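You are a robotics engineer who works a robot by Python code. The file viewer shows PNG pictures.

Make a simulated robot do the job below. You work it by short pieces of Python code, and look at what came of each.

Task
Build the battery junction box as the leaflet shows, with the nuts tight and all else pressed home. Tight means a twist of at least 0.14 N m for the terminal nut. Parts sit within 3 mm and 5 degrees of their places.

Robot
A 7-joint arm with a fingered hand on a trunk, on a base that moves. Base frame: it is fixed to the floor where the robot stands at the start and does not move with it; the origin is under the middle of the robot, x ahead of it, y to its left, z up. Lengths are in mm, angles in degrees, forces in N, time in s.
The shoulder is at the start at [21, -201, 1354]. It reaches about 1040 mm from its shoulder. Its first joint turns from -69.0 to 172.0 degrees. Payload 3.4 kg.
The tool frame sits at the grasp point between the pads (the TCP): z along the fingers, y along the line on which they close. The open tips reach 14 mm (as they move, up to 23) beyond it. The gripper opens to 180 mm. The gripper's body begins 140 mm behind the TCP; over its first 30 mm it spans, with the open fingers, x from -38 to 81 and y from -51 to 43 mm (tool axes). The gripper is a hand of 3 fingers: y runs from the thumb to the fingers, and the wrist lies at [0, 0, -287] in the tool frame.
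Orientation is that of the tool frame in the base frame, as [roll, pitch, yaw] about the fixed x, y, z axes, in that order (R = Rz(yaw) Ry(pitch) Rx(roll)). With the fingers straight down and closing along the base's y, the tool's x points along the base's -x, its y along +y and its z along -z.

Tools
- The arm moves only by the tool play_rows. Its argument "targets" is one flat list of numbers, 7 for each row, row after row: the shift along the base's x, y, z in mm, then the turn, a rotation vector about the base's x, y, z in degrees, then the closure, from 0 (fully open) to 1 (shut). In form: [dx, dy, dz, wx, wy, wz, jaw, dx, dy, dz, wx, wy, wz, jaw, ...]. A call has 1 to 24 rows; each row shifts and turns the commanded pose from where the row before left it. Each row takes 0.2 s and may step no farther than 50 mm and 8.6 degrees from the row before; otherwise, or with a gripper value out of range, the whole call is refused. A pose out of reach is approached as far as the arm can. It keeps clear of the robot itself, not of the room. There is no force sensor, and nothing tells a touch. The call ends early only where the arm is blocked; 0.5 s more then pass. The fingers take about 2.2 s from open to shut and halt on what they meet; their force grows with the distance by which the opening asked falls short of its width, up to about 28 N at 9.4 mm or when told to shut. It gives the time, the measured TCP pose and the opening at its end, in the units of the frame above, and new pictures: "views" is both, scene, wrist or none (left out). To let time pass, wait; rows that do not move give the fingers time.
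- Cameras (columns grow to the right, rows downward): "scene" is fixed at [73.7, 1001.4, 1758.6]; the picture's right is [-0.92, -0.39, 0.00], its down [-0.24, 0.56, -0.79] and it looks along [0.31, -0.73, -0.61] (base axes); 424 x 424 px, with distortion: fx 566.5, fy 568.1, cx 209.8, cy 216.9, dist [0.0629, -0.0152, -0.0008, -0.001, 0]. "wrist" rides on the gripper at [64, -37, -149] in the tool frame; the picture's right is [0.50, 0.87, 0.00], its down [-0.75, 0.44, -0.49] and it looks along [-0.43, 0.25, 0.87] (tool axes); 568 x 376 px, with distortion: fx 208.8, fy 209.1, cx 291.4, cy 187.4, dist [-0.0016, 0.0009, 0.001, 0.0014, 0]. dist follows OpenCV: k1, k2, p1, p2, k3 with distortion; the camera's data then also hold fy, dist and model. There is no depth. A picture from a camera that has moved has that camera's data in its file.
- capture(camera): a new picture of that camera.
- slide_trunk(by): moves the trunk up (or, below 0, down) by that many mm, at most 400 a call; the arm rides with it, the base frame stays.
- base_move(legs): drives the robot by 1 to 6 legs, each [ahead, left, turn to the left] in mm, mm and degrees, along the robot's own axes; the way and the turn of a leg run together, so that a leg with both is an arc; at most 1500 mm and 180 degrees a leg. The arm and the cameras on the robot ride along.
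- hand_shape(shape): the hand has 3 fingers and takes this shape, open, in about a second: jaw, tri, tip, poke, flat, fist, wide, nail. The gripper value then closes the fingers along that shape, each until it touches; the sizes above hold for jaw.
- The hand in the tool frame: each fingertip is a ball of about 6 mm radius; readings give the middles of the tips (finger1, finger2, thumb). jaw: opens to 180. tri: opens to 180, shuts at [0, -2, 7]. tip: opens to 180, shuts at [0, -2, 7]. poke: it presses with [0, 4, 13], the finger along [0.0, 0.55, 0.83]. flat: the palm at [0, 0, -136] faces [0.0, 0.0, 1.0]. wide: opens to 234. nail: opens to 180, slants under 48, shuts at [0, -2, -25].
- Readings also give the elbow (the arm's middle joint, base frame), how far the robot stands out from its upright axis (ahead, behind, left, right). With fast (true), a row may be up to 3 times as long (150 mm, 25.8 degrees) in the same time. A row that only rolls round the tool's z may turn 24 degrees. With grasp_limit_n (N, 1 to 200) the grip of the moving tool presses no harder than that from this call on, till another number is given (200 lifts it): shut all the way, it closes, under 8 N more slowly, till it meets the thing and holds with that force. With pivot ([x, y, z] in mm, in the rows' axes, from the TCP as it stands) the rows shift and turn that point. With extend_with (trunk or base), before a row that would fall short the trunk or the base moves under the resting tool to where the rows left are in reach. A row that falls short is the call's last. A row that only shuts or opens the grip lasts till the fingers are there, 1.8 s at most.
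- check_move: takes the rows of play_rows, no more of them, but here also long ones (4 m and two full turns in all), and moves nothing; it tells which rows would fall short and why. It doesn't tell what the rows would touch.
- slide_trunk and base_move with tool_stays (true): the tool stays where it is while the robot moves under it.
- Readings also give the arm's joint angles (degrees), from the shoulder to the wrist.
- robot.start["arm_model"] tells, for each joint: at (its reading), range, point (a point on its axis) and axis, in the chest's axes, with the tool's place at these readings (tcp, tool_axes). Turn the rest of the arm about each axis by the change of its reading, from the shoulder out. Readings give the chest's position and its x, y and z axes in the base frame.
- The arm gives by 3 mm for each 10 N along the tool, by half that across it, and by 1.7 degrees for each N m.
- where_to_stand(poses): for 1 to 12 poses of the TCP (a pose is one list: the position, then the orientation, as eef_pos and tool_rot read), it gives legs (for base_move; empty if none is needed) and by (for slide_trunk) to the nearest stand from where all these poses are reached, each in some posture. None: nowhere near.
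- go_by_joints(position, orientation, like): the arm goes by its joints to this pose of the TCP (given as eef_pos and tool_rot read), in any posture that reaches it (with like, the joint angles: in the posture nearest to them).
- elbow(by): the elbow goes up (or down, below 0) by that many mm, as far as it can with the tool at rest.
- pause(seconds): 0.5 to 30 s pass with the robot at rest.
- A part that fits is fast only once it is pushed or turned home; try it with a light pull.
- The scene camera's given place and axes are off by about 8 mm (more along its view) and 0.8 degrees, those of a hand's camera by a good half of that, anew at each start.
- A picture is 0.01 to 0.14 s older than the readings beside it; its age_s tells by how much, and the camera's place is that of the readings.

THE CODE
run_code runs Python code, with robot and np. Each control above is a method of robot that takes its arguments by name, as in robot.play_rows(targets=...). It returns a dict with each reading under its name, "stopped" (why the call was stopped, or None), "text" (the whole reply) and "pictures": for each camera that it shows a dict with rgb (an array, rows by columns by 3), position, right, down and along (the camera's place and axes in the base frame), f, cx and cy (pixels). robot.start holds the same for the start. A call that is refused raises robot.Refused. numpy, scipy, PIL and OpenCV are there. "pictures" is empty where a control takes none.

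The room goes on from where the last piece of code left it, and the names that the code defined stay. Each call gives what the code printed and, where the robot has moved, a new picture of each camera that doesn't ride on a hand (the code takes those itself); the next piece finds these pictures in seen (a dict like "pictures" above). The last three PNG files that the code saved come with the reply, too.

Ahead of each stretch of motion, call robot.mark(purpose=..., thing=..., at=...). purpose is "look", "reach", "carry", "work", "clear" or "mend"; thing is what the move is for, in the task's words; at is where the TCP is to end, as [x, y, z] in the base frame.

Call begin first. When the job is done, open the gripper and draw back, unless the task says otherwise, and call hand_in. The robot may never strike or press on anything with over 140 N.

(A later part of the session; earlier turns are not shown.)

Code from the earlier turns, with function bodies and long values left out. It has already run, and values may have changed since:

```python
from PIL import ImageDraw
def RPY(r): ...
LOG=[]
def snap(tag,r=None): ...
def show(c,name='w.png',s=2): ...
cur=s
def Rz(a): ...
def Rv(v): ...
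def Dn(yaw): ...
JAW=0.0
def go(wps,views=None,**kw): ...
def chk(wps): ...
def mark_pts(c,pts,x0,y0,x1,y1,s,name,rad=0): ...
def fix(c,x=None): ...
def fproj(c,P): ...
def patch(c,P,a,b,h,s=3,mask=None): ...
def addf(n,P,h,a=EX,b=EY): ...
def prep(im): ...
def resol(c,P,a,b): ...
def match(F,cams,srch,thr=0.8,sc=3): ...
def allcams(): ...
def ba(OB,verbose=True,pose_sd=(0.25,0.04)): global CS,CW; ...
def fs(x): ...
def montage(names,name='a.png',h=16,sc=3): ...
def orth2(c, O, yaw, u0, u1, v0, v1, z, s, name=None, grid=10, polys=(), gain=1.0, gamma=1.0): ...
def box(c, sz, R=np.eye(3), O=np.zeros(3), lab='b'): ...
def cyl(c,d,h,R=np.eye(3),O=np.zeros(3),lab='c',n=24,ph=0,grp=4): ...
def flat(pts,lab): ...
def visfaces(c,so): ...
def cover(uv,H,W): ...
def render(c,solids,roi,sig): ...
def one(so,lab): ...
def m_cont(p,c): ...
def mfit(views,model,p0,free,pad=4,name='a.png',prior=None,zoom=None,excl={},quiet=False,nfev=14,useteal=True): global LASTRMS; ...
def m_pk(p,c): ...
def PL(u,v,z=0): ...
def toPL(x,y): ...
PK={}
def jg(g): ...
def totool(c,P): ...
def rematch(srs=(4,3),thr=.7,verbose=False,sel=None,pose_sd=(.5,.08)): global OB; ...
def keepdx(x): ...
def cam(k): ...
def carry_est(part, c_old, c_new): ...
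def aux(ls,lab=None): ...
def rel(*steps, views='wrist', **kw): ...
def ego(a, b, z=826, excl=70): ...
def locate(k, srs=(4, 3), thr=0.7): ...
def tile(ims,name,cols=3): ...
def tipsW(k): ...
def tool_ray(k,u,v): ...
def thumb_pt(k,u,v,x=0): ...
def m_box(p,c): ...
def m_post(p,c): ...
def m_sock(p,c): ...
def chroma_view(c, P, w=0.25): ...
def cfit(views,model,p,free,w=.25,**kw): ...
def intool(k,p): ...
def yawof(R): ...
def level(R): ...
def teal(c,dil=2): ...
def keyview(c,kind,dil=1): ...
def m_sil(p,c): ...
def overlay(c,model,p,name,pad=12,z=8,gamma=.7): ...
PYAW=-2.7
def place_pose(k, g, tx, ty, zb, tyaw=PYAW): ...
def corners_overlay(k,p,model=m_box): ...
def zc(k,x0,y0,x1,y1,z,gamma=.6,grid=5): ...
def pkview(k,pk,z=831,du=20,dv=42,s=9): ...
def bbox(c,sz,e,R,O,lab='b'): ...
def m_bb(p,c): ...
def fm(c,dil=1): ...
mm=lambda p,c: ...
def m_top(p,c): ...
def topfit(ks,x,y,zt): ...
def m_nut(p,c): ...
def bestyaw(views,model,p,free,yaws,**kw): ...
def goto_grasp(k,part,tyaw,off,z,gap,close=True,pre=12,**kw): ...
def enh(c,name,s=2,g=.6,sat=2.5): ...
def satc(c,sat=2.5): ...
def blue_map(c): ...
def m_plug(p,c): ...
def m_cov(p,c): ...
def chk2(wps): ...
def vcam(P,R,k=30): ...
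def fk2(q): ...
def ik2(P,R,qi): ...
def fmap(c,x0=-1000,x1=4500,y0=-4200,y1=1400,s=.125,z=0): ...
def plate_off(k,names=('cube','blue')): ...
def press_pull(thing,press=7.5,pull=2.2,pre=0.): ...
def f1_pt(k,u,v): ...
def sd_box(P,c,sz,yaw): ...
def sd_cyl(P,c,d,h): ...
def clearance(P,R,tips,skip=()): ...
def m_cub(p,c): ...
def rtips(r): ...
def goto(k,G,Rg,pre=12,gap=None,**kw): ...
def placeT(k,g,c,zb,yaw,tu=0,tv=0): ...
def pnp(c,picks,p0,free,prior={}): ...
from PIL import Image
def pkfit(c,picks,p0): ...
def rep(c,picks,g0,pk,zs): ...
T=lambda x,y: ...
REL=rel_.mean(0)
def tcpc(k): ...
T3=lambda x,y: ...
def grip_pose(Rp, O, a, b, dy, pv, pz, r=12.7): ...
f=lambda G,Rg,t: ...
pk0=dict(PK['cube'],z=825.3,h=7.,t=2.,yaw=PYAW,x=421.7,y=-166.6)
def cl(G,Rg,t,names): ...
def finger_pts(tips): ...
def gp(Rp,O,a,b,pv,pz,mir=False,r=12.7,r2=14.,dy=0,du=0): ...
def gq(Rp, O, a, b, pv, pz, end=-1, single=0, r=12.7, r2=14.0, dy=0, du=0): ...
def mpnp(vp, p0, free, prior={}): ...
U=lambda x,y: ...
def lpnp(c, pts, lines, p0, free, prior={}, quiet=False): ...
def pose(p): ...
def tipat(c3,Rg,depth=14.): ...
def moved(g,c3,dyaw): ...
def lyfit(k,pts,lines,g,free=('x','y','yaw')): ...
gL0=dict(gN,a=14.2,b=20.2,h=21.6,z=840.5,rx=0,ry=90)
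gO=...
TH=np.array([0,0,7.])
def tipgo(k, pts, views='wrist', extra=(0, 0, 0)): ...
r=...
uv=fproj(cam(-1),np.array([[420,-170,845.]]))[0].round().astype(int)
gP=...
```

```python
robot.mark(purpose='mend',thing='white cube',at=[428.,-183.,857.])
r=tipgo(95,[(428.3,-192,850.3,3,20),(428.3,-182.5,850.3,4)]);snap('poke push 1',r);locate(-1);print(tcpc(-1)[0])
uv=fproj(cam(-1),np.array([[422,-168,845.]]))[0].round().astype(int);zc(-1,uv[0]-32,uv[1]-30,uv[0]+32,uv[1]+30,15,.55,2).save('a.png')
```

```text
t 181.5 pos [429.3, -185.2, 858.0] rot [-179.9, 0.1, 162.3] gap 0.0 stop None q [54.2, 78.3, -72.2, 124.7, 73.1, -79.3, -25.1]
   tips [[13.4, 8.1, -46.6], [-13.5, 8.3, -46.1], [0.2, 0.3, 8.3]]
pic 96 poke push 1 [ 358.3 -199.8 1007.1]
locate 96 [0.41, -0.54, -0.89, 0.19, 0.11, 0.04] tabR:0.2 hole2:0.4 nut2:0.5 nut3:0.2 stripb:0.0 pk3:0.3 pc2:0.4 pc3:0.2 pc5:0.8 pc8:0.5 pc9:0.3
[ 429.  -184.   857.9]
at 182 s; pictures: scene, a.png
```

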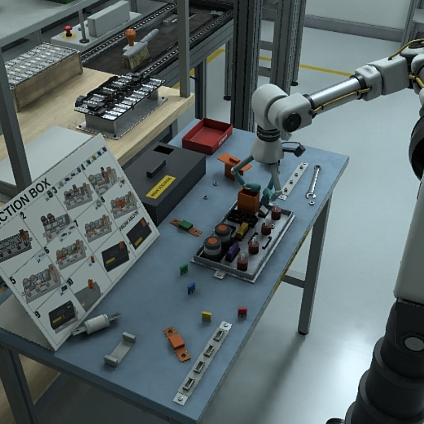

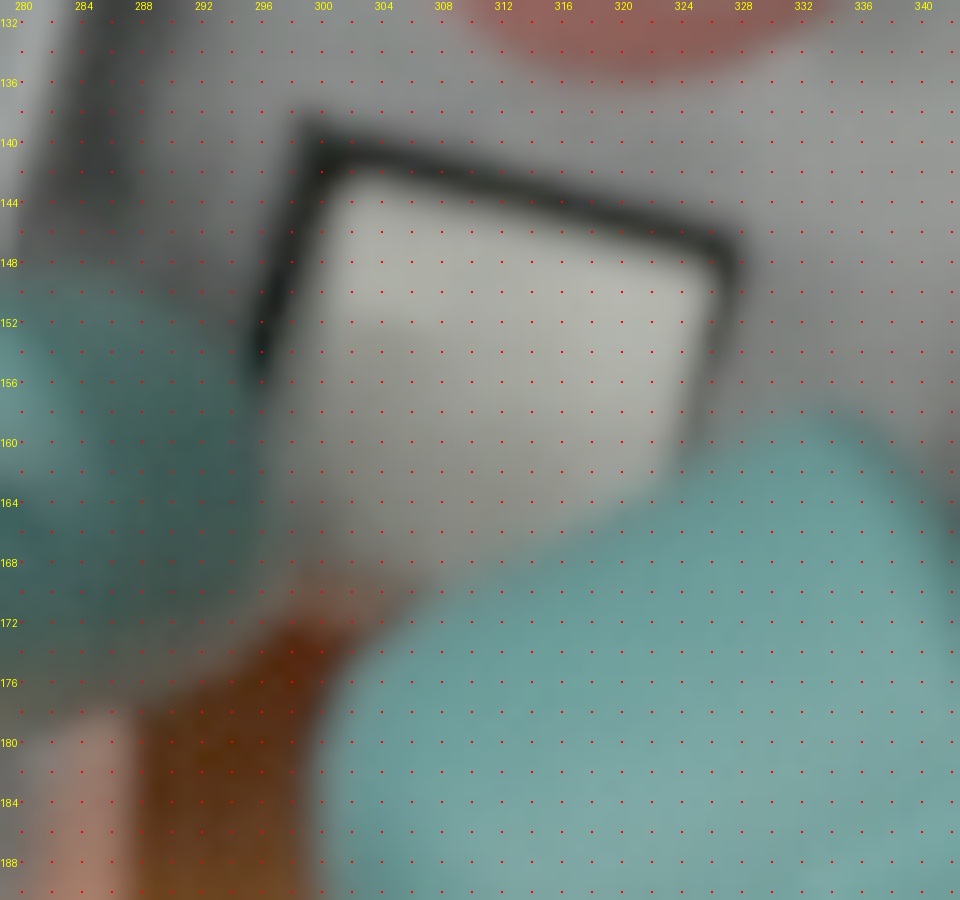

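```python
c=cam(96)
q=mfit([c],m_pk,dict(pk0,a=16,b=22,t=2,h=8),['x','y'],name=None,pad=2,useteal=False,excl={0:[[(300,141),(328,148),(330,160),(330,185),(280,185),(280,148),(295,152)]]})
def cradle(th,v=0,pk=None):
    pk=pk or q;t=np.radians(th);E=np.array([-8*np.cos(2*t),v,833.3-8*np.sin(2*t)]);n=np.array([-np.sin(t),0,np.cos(t)]);O=Rz(PYAW)@(E+n*7.1)+[pk['x'],pk['y'],0]
    return dict(gL0,x=O[0],y=O[1],z=O[2],yaw=PYAW,rx=0,ry=90-th)
tile([overlay(c,m_bb,cradle(th),None,pad=8,z=11,gamma=.55) for th in (15,25,35,45)],'a.png',2)
s=fix(seen['scene']);tile([overlay(s,m_bb,cradle(th),None,pad=5,z=18,gamma=.7) for th in (15,25,35,45)],'b.png',4)
```

```text
x=422.06(0.17) y=-167.09(0.21) rms 2.68
at 182 s; pictures: a.png, b.png
```

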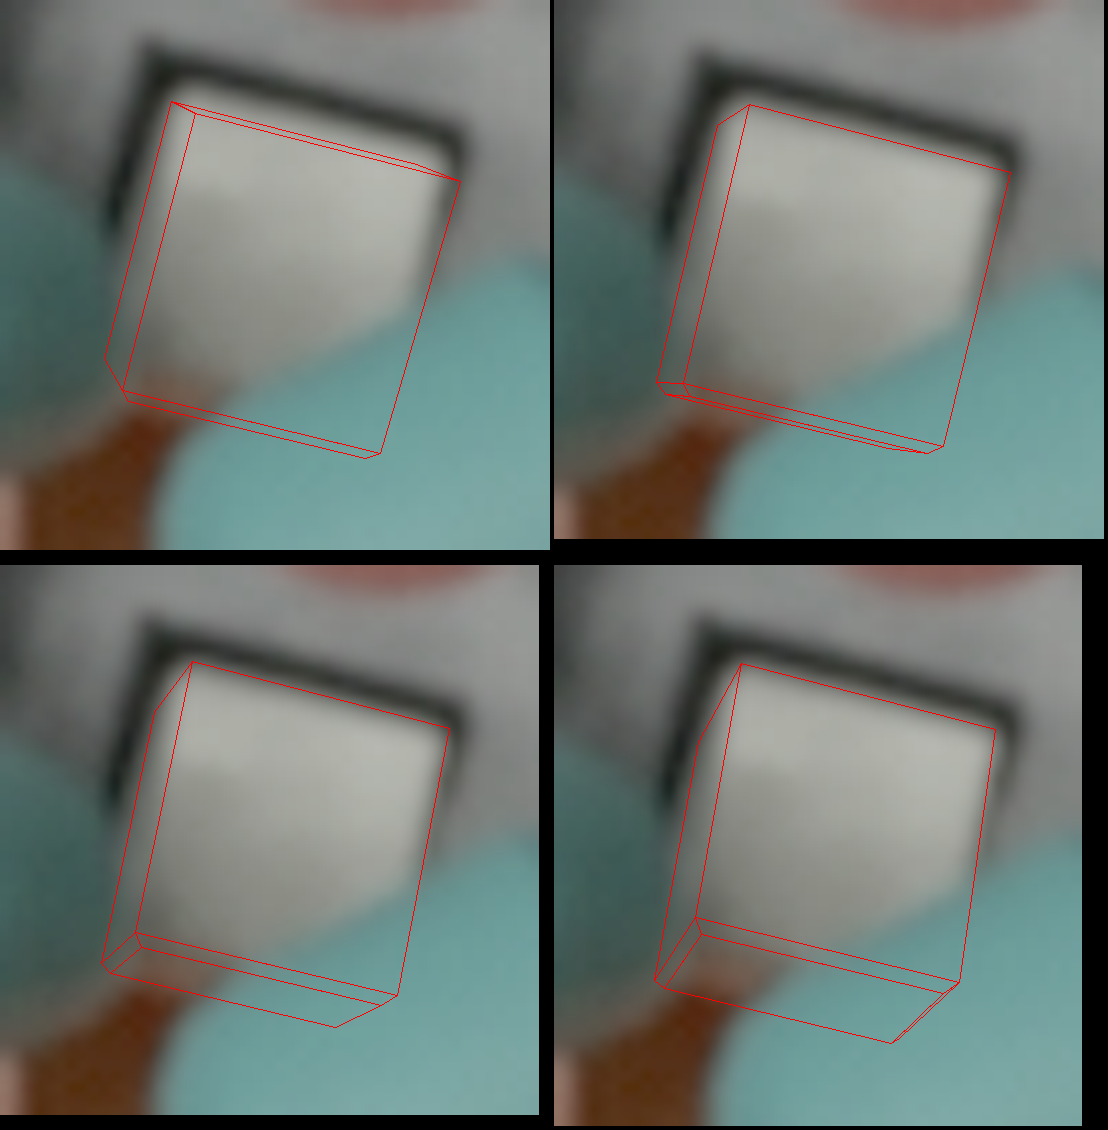

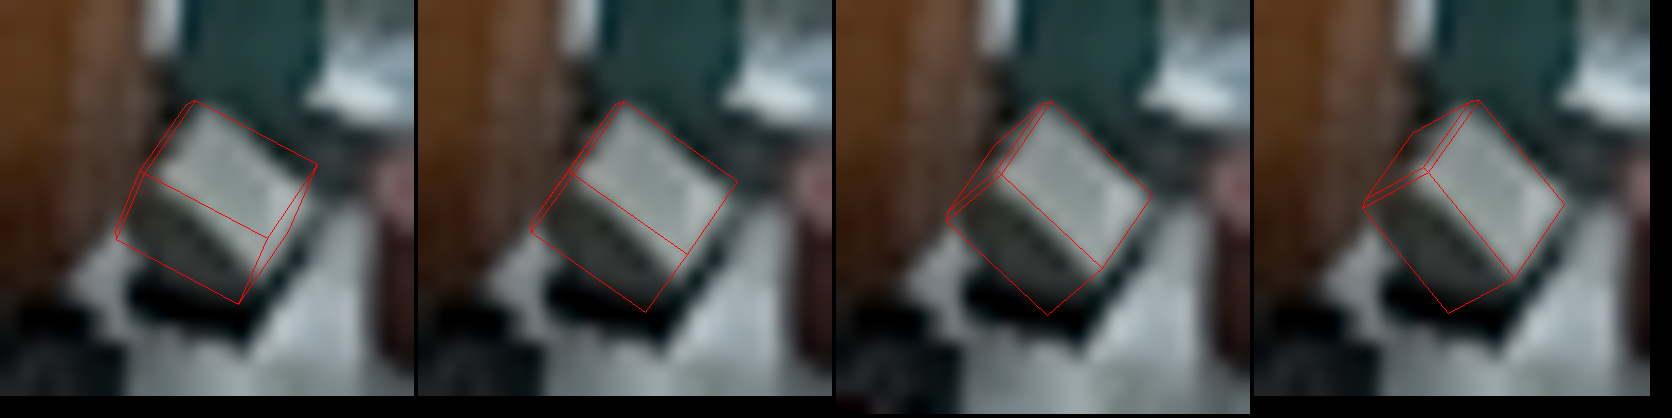

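```python
PC=np.array([421.8,-166.7,833.3]);TH=np.array([0.2,0.2,7.6])
def uvz(u,v,z): return PC+Rz(PYAW)@[u,v,z]
P,R=tcpc(96);off=np.array(cur['eef_pos'])-P
for ln in (25,30):
    Rg=Rz(PYAW)@Rv([0,-ln,0])@Dn(270)
    wps=[(P+off+[-2,-6,22],None,None),(uvz(-14,-8,45)-Rg@TH+off,Rg,None),(uvz(-11.3,0,8)-Rg@TH+off,Rg,None)];chk(wps)
    print((np.array(cur['fingertips'])@Rg.T+uvz(-11.3,0,8)-Rg@TH).round())
```

```text
15 every row is in reach
fingertips at the last pose, as now bent (base frame): [[382.0, -177.0, 886.0], [383.0, -150.0, 886.0], [412.0, -165.0, 841.0]]
[[ 380. -178.  887.]
 [ 381. -151.  887.]
 [ 411. -166.  841.]]
16 every row is in reach
fingertips at the last pose, as now bent (base frame): [[377.0, -177.0, 884.0], [378.0, -150.0, 884.0], [411.0, -165.0, 842.0]]
[[ 376. -178.  884.]
 [ 377. -151.  884.]
 [ 411. -166.  841.]]
at 182 s; pictures: scene
```

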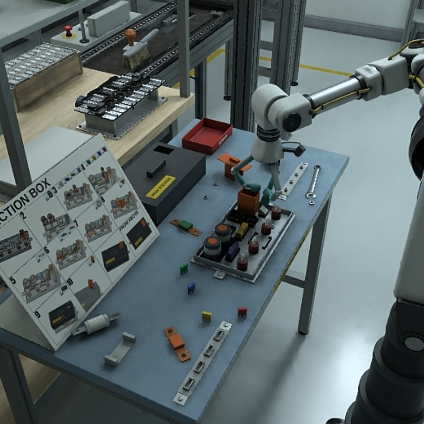

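```python
Rg=Rz(PYAW)@Rv([0,-29,0])@Dn(270)
robot.mark(purpose='mend',thing='white cube',at=[float(v) for v in uvz(-11.5,0,20)-Rg@TH])
A=uvz(-11.5,0,21)-Rg@TH+off
r=go([(P+off+[-2,-6,22],None,None),(uvz(-13,-5,42)-Rg@TH+off,Rg,None),(A,None,None,12),(A,None,None)],views='wrist');snap('finger over foot',r);locate(-1)
P,R=tcpc(-1);TH=np.array(cur['fingertips'][2]);print(Rz(-PYAW)@(P+R@TH-PC))
show(LOG[-1]);q=dict(q,x=PC[0],y=PC[1])
def cview(k,ths,name='a.png'):
    uv=fproj(cam(k),np.array([uvz(0,0,6)]))[0].round().astype(int);ims=[]
    for th in ths:
        I=zc(k,uv[0]-28,uv[1]-26,uv[0]+28,uv[1]+26,11,.55,0)
        if th:
            d=ImageDraw.Draw(I)
            for s_ in m_box(cradle(th),cam(k)):
                w_=(fproj(cam(k),s_['V'])-[uv[0]-28.5,uv[1]-26.5])*11
                for f_,l in visfaces(cam(k),s_): d.line([tuple(x) for x in w_[f_+f_[:1]]],fill=(255,0,0))
        ims.append(I)
    tile(ims,name,2)
cview(-1,(0,35))
```

```text
t 185.2 pos [407.0, -164.7, 860.7] rot [-151.0, 0.1, -92.6] gap 0.0 stop None q [37.5, 93.7, -84.0, 141.4, 17.5, -50.8, -98.9]
   tips [[13.4, 8.1, -46.6], [-13.5, 8.3, -46.1], [0.2, 0.3, 8.3]]
pic 97 finger over foot [ 362.9 -227.  1009.7]
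locate 97 [1.05, -0.6, 1.22, 0.06, -0.18, -0.02] tabR:1.1 hole2:0.4 nut2:0.3 nut1:1.1 stripb:1.8 lf0:0.3 lf1:0.2 lf8:0.3 lf13:0.6 pc0:0.1 pc1:0.5 pc2:0.2 pc5:0.9 pc8:0.4 stud1:0.7 stud2:1.5
[-11.7   0.6  19. ]
at 185 s; pictures: scene, w.png, a.png
```

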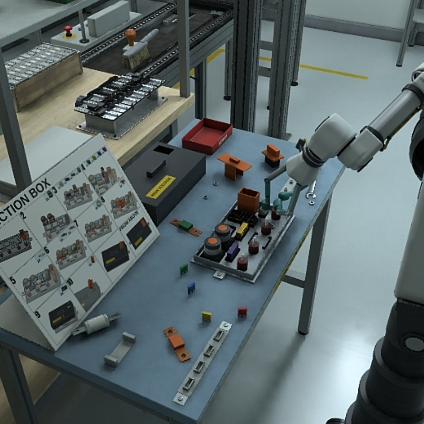

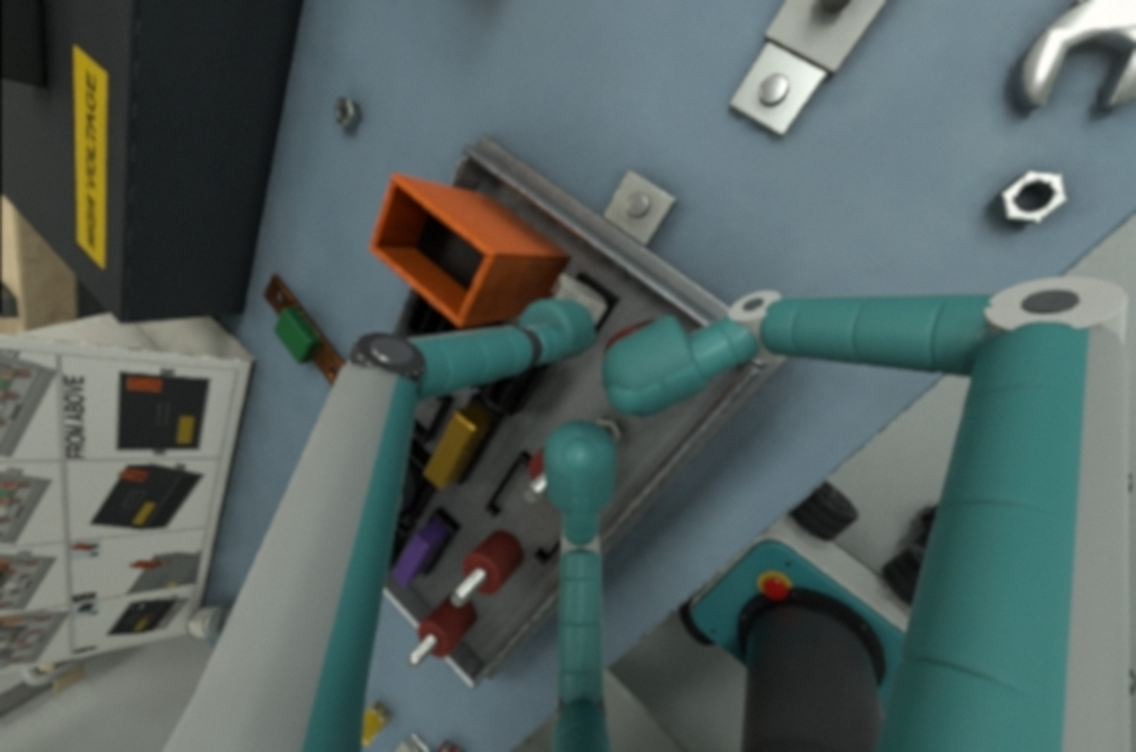

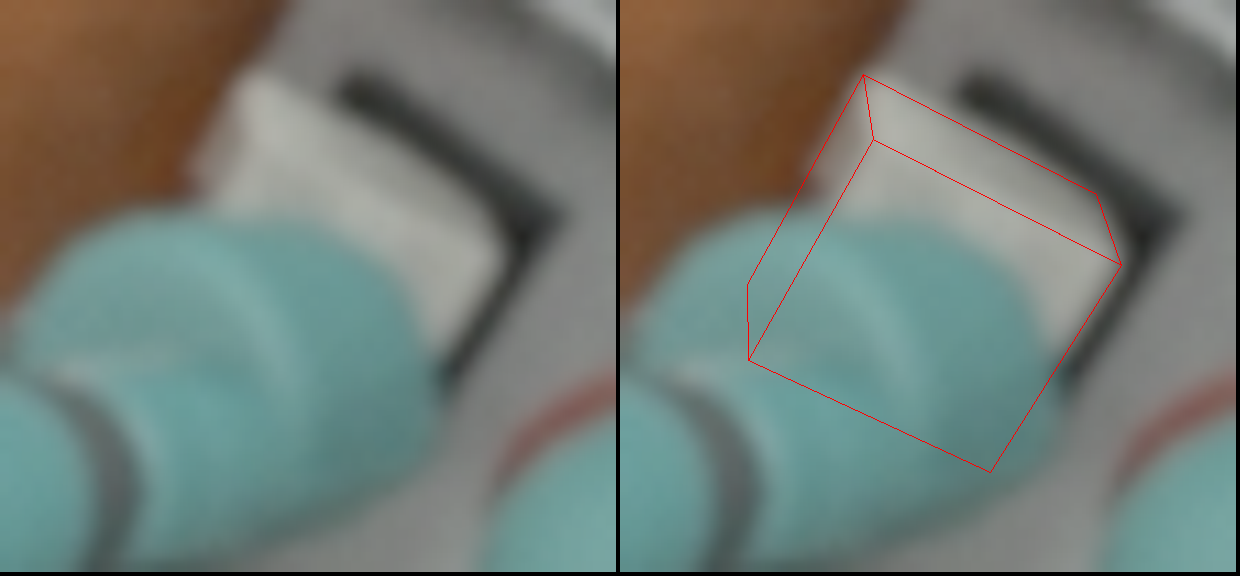

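```python
def ballview(k,i,balls,z=9,rad=45):
    c=LOG[k];R_=RPY(c['rot']);e=c['position']-R_@REL;cc=fix(c);t=np.array(c['tips'][i]);uv=fproj(cc,np.array([e+R_@t]))[0].round().astype(int)
    I=zc(k,uv[0]-rad,uv[1]-rad+5,uv[0]+rad,uv[1]+rad-5,z,.7,0);d=ImageDraw.Draw(I);a=np.radians((30,150,270)[i]);er=np.array([np.cos(a),np.sin(a),0])
    for (dr,dz,r_),col in zip(balls,('red','yellow','blue','white')):
        Q=e+R_@(t+er*dr-[0,0,dz]);w_=(fproj(cc,np.array([Q]))[0]-[uv[0]-rad-.5,uv[1]-rad+4.5])*z;rr=r_*209/((Q-cc['position'])@cc['along'])*z
        d.ellipse([w_[0]-rr,w_[1]-rr,w_[0]+rr,w_[1]+rr],outline=col)
    return I
B=[(0,0,6),(3.5,3.5,10),(10,14,10)]
tile([ballview(97,2,B,7),ballview(85,2,B,7),ballview(85,1,B,7),ballview(85,0,B,7)],'a.png',2)
```

```text
at 185 s; pictures: a.png
```

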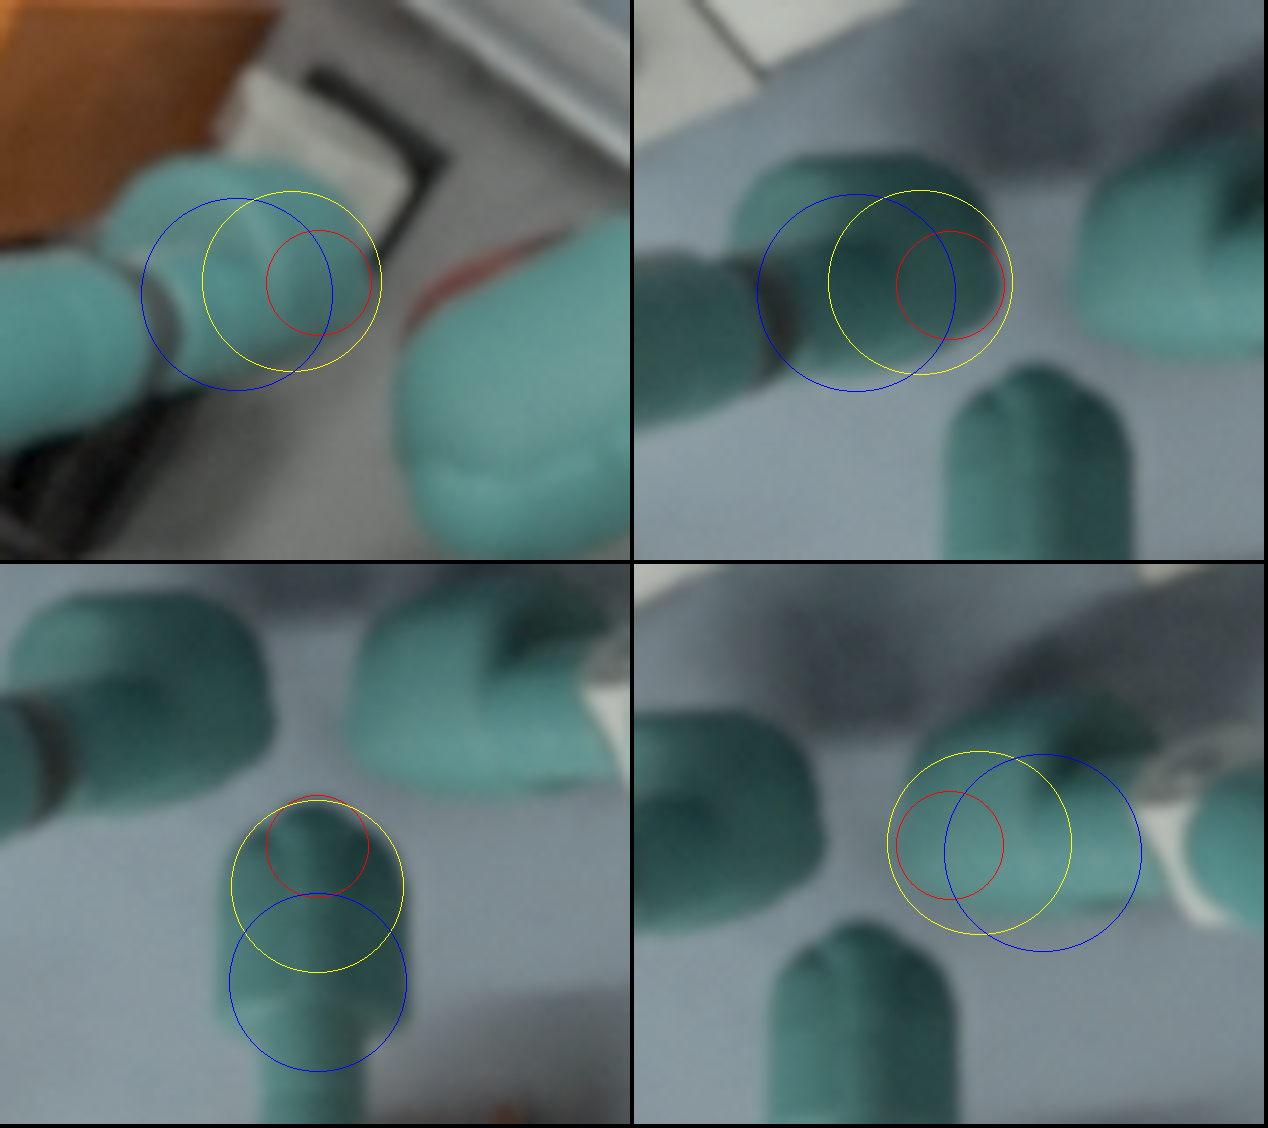

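```python
robot.mark(purpose='mend',thing='white cube',at=[float(v) for v in uvz(-17,5.5,5)-Rg@TH])
r=tipgo(97,[(*uvz(-16.8,5.8,17),1),(*uvz(-17,5.8,10.5),2)]);snap('finger near foot',r);locate(-1);P,R=tcpc(-1);print(Rz(-PYAW)@(P+R@TH-PC))
r=rel((0,0,-3,0,None,2),(0,1.5,-.7),(0,-3,-.7),(0,3,-.6),(0,-1.5,0),(0,0,0));snap('foot pressed 1',r);ego(-2,-1)
def cv2_(ks,th=0,name='a.png'):
    ims=[]
    for k in ks: cview(k,(th,),'t.png');ims.append(Image.open('t.png').copy())
    tile(ims,name,2)
cv2_((98,99));tile([zc(seen['scene'],250,195,280,222,20,.7,0)],'b.png')
```

```text
t 186.2 pos [402.6, -159.9, 852.4] rot [-151.0, 0.1, -92.7] gap 0.0 stop None q [36.6, 92.8, -84.9, 141.3, 15.0, -51.1, -97.1]
   tips [[13.4, 8.1, -46.6], [-13.5, 8.3, -46.1], [0.2, 0.3, 8.3]]
pic 98 finger near foot [ 359.3 -221.6 1002.2]
locate 98 [1.68, -0.56, 0.27, -0.08, -0.12, 0.07] tabR:0.5 hole2:0.2 nut2:0.4 lf0:0.2 lf1:0.2 lf8:0.2 lf13:0.3 pc0:0.2 pc1:0.6 pc2:0.1 pc5:0.6 stud1:0.8 cornerLN:0.5
[-16.6   5.3  12.1]
t 187.8 pos [402.6, -159.7, 847.5] rot [-151.0, 0.1, -92.7] gap 0.0 stop None q [36.2, 92.3, -85.1, 140.7, 14.3, -51.0, -96.7]
   tips [[13.4, 8.1, -46.6], [-13.5, 8.3, -46.1], [0.2, 0.3, 8.3]]
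pic 99 foot pressed 1 [ 359.5 -221.8  996.7]
ego 98->99 TCP shift [0.24, 0.78, -4.99] turn [-0.14, -0.04, 0.02] n 78 med 0.16
at 188 s; pictures: scene, t.png, a.png, b.png
```

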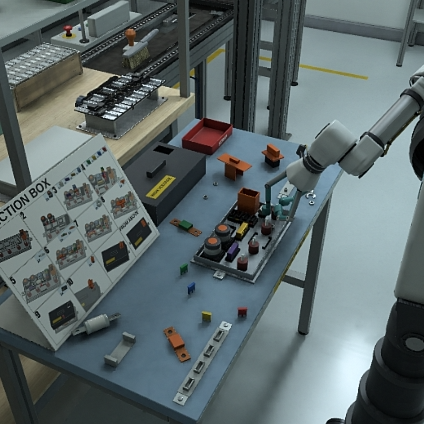

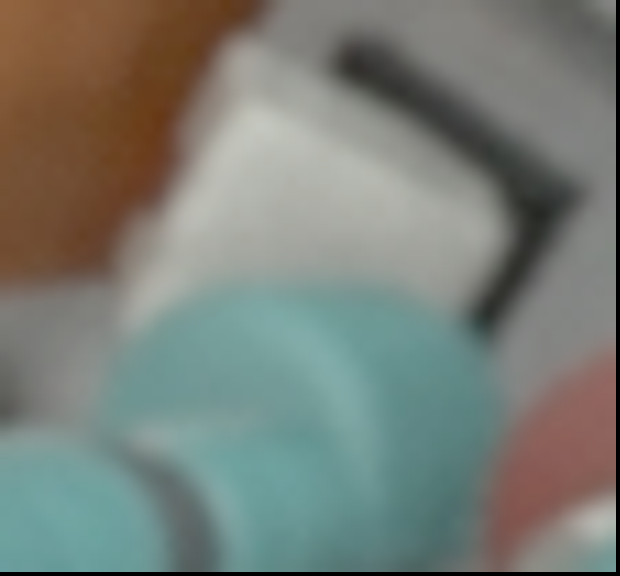

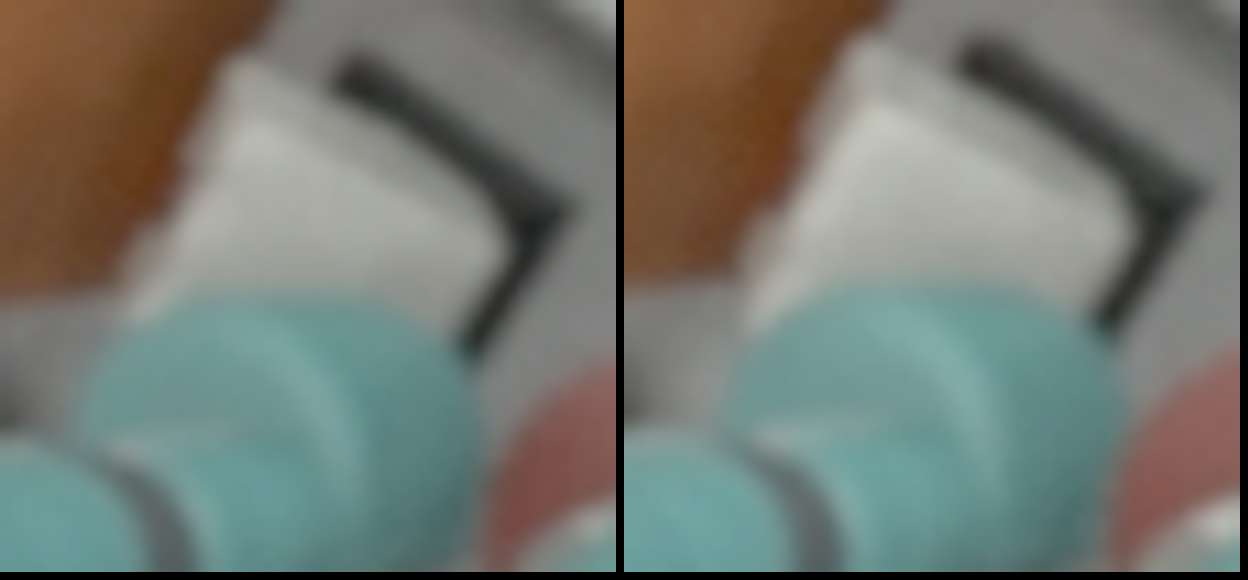

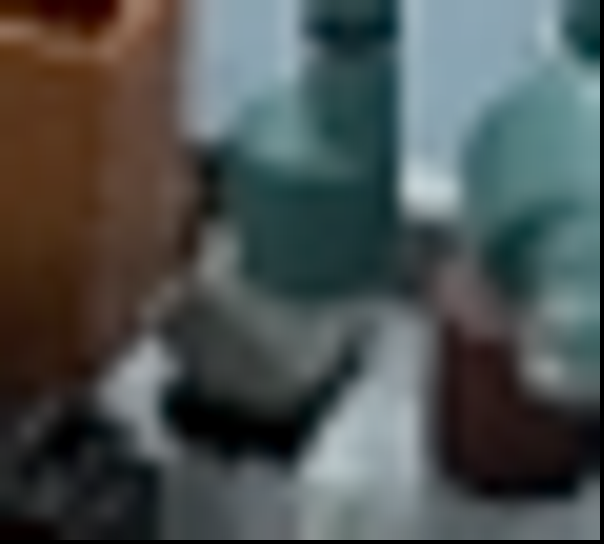

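```python
r=rel((0.5,1.2,-1.2),(0.3,-2.6,-1.2),(0.2,2.8,-1.1),(0,-1.4,0),(0,0,0));snap('foot pressed 2',r);ego(-2,-1)
cv2_((99,100));tile([zc(seen['scene'],250,195,280,222,20,.7,0)],'b.png')
```

```text
t 189.0 pos [402.8, -159.8, 843.7] rot [-151.0, 0.1, -92.7] gap 0.0 stop None q [35.9, 91.8, -85.2, 140.1, 13.8, -50.9, -96.5]
   tips [[13.4, 8.1, -46.6], [-13.5, 8.3, -46.1], [0.2, 0.3, 8.3]]
pic 100 foot pressed 2 [ 360.4 -220.9  992.1]
ego 99->100 TCP shift [0.51, -0.01, -4.5] turn [-0.31, -0.05, 0.02] n 89 med 0.21
at 189 s; pictures: scene, t.png, a.png, b.png
```

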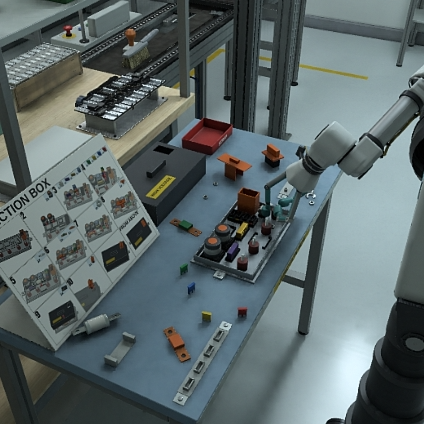

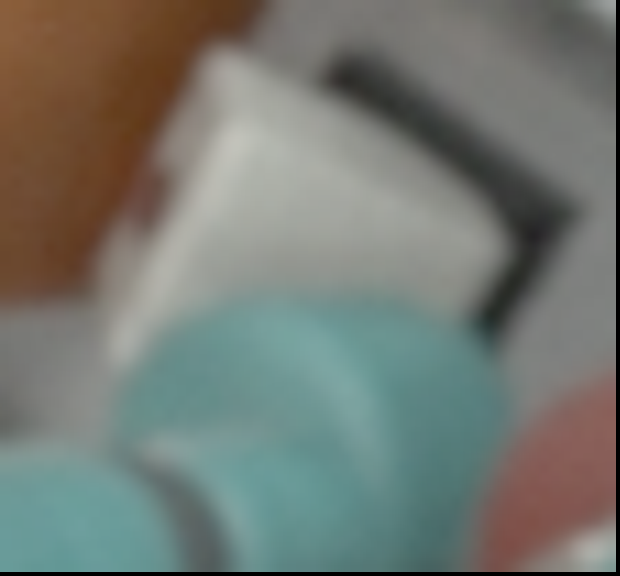

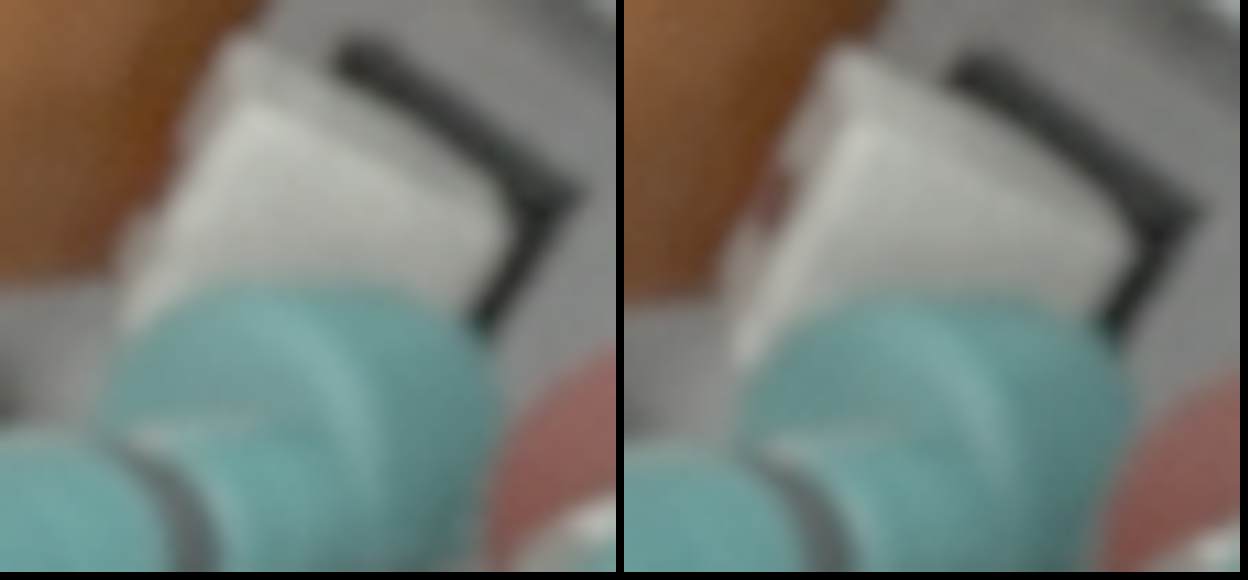

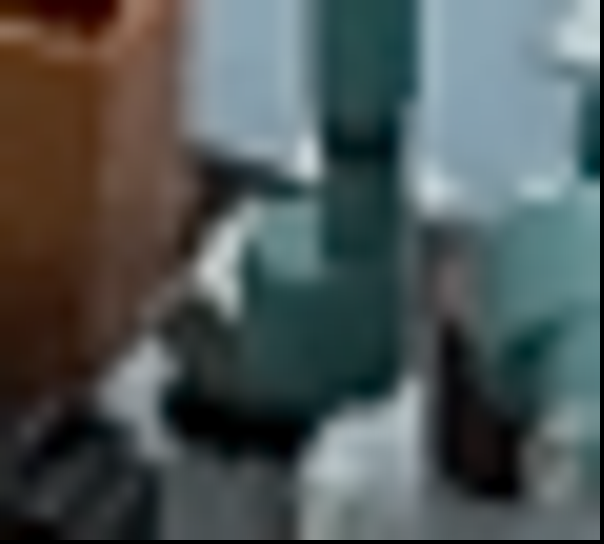

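```python
import inspect
print(PC,TH,JAW,type(q), q if isinstance(q,dict) else '')
print(PK.keys())
cview(100,(0,35,42,50),'a.png')
cv2_([97,98,99,100],0,'b.png')
Image.fromarray(LOG[100]['rgb']).resize((1136,752),Image.BICUBIC).save('c.png')
P_,R_=tcpc(100);print(P_, Rz(-PYAW)@(P_+R_@TH-PC))
```

```text
[ 421.8 -166.7  833.3] [0.2 0.3 8.3] 0.8084507042253521 <class 'dict'> {'x': np.float64(421.8), 'y': np.float64(-166.7), 'z': 825.3, 'yaw': -2.7, 'a': 16, 'b': 22, 't': 2, 'h': 8}
dict_keys(['cL', 'cR', 'blue', 'yel', 'pur', 'cube'])
[ 403.7 -158.8  843.5] [-14.7   6.9   2.8]
at 189 s; pictures: t.png, b.png, c.png
```

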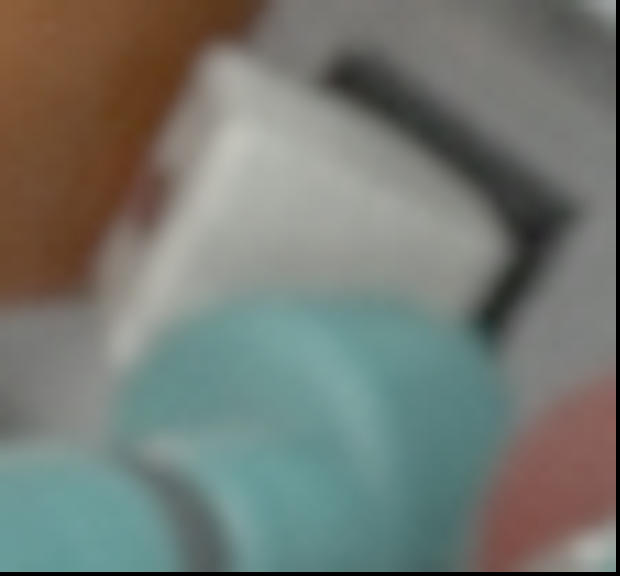

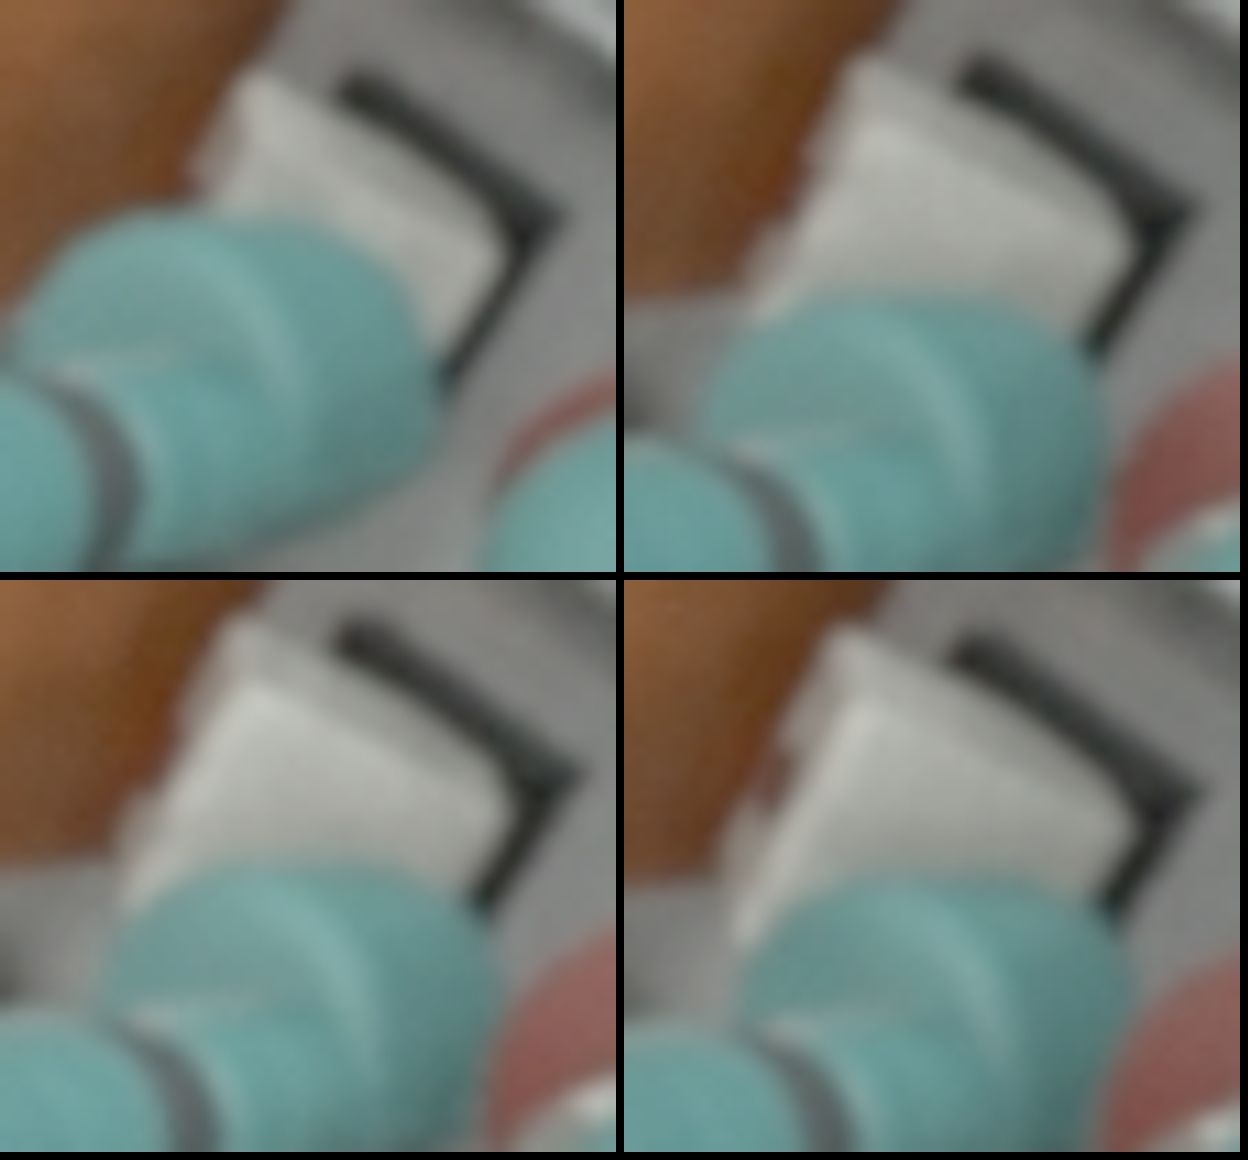

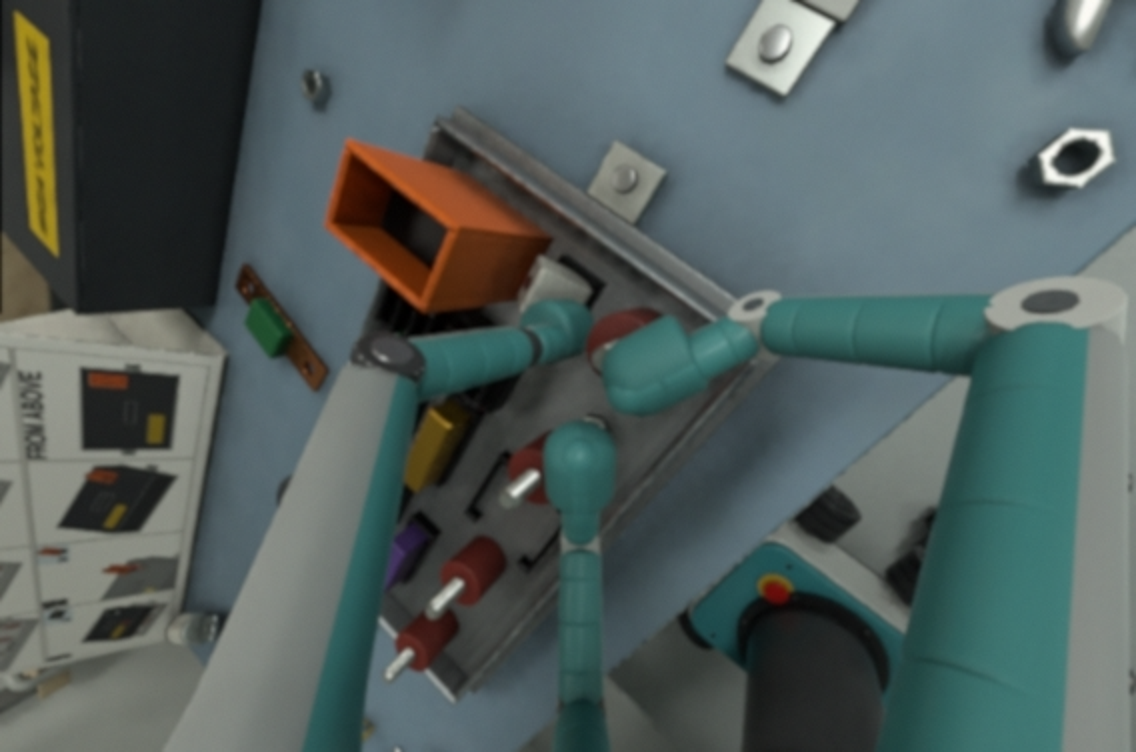

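```python
cview(100,(35,42,48,55),'a.png')
for k in (96,97,98,99,100):
    P_,R_=tcpc(k);print(k,LOG[k]['tag'],Rz(-PYAW)@(P_+R_@TH-PC), LOG[k]['eef'])
print(gL0)
for th in (35,42,48,55,62):
    t=np.radians(th);E=np.array([-8*np.cos(2*t),-8*np.sin(2*t)]);n=np.array([-np.sin(t),np.cos(t)]);a=np.array([np.cos(t),np.sin(t)])
    print(th,'E',E.round(1),'upper foot edge',(E+n*14.3).round(1),'top upper',(E+n*14.3+a*21.5).round(1))
```

```text
96 poke push 1 [  7.8 -16.6  16.3] [ 429.3 -185.2  858. ]
97 finger over foot [-11.7   0.6  19. ] [ 407.  -164.7  860.7]
98 finger near foot [-16.6   5.3  12.1] [ 402.6 -159.9  852.4]
99 foot pressed 1 [-15.6   5.9   7.4] [ 402.6 -159.7  847.5]
100 foot pressed 2 [-14.7   6.9   2.8] [ 402.8 -159.8  843.7]
{'x': 413.7353804880145, 'y': -169.49659232644572, 'z': 840.5, 'yaw': -19.329919553945903, 'a': 14.2, 'b': 20.2, 'h': 21.6, 'e': 0.8, 'rx': 0, 'ry': 90}
35 E [-2.7 -7.5] upper foot edge [-10.9   4.2] top upper [ 6.7 16.5]
42 E [-0.8 -8. ] upper foot edge [-10.4   2.7] top upper [ 5.6 17.1]
48 E [ 0.8 -8. ] upper foot edge [-9.8  1.6] top upper [ 4.6 17.6]
55 E [ 2.7 -7.5] upper foot edge [-9.   0.7] top upper [ 3.4 18.3]
62 E [ 4.5 -6.6] upper foot edge [-8.2  0.1] top upper [ 1.9 19.1]
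at 189 s; pictures: a.png
```

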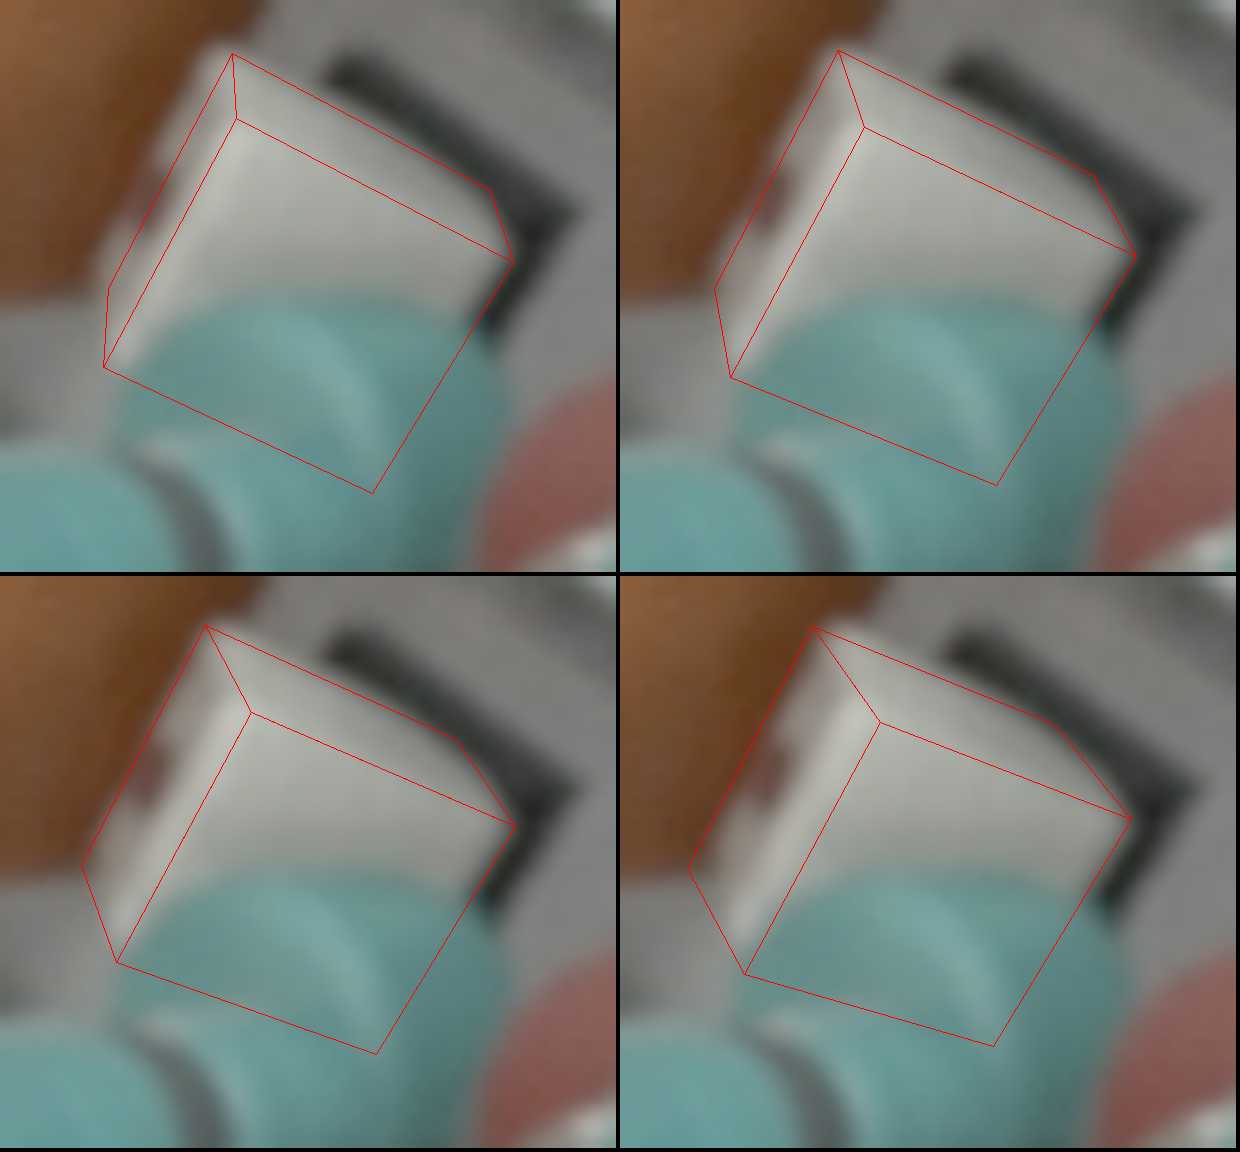

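```python
robot.mark(purpose='mend',thing='white cube',at=[407.5,-164,846])
r=rel((-1,0,4),(0.5,-2,4),(5,-2.7,0.5),(0,0,-2),(0,1.5,-1),(0,-3,-1),(0,3,-1),(0,-1.5,-0.7),(0,0,0))
snap('foot pressed 3',r);k=len(LOG)-1;locate(k)
P_,R_=tcpc(k);print(Rz(-PYAW)@(P_+R_@TH-PC))
cview(k,(0,48,55,62),'a.png')
```

```text
t 191.1 pos [407.5, -164.1, 846.9] rot [-151.0, 0.1, -92.7] gap 0.0 stop None q [36.1, 92.3, -84.3, 139.8, 15.3, -50.2, -97.5]
   tips [[13.4, 8.1, -46.6], [-13.5, 8.3, -46.1], [0.1, 0.0, 7.0]]
pic 101 foot pressed 3 [ 363.4 -226.   996.3]
locate 101 [1.15, -1.07, 0.4, -0.04, -0.21, 0.03] tabR:0.3 hole2:0.5 nut2:0.2 lf0:0.2 lf1:0.2 lf8:0.1 lf13:0.2 pc0:0.2 pc1:0.9 pc2:0.1 pc5:0.9 stud1:0.9 stud2:1.6 cornerLN:0.4
[-11.2   1.1   6.2]
at 191 s; pictures: scene, a.png
```

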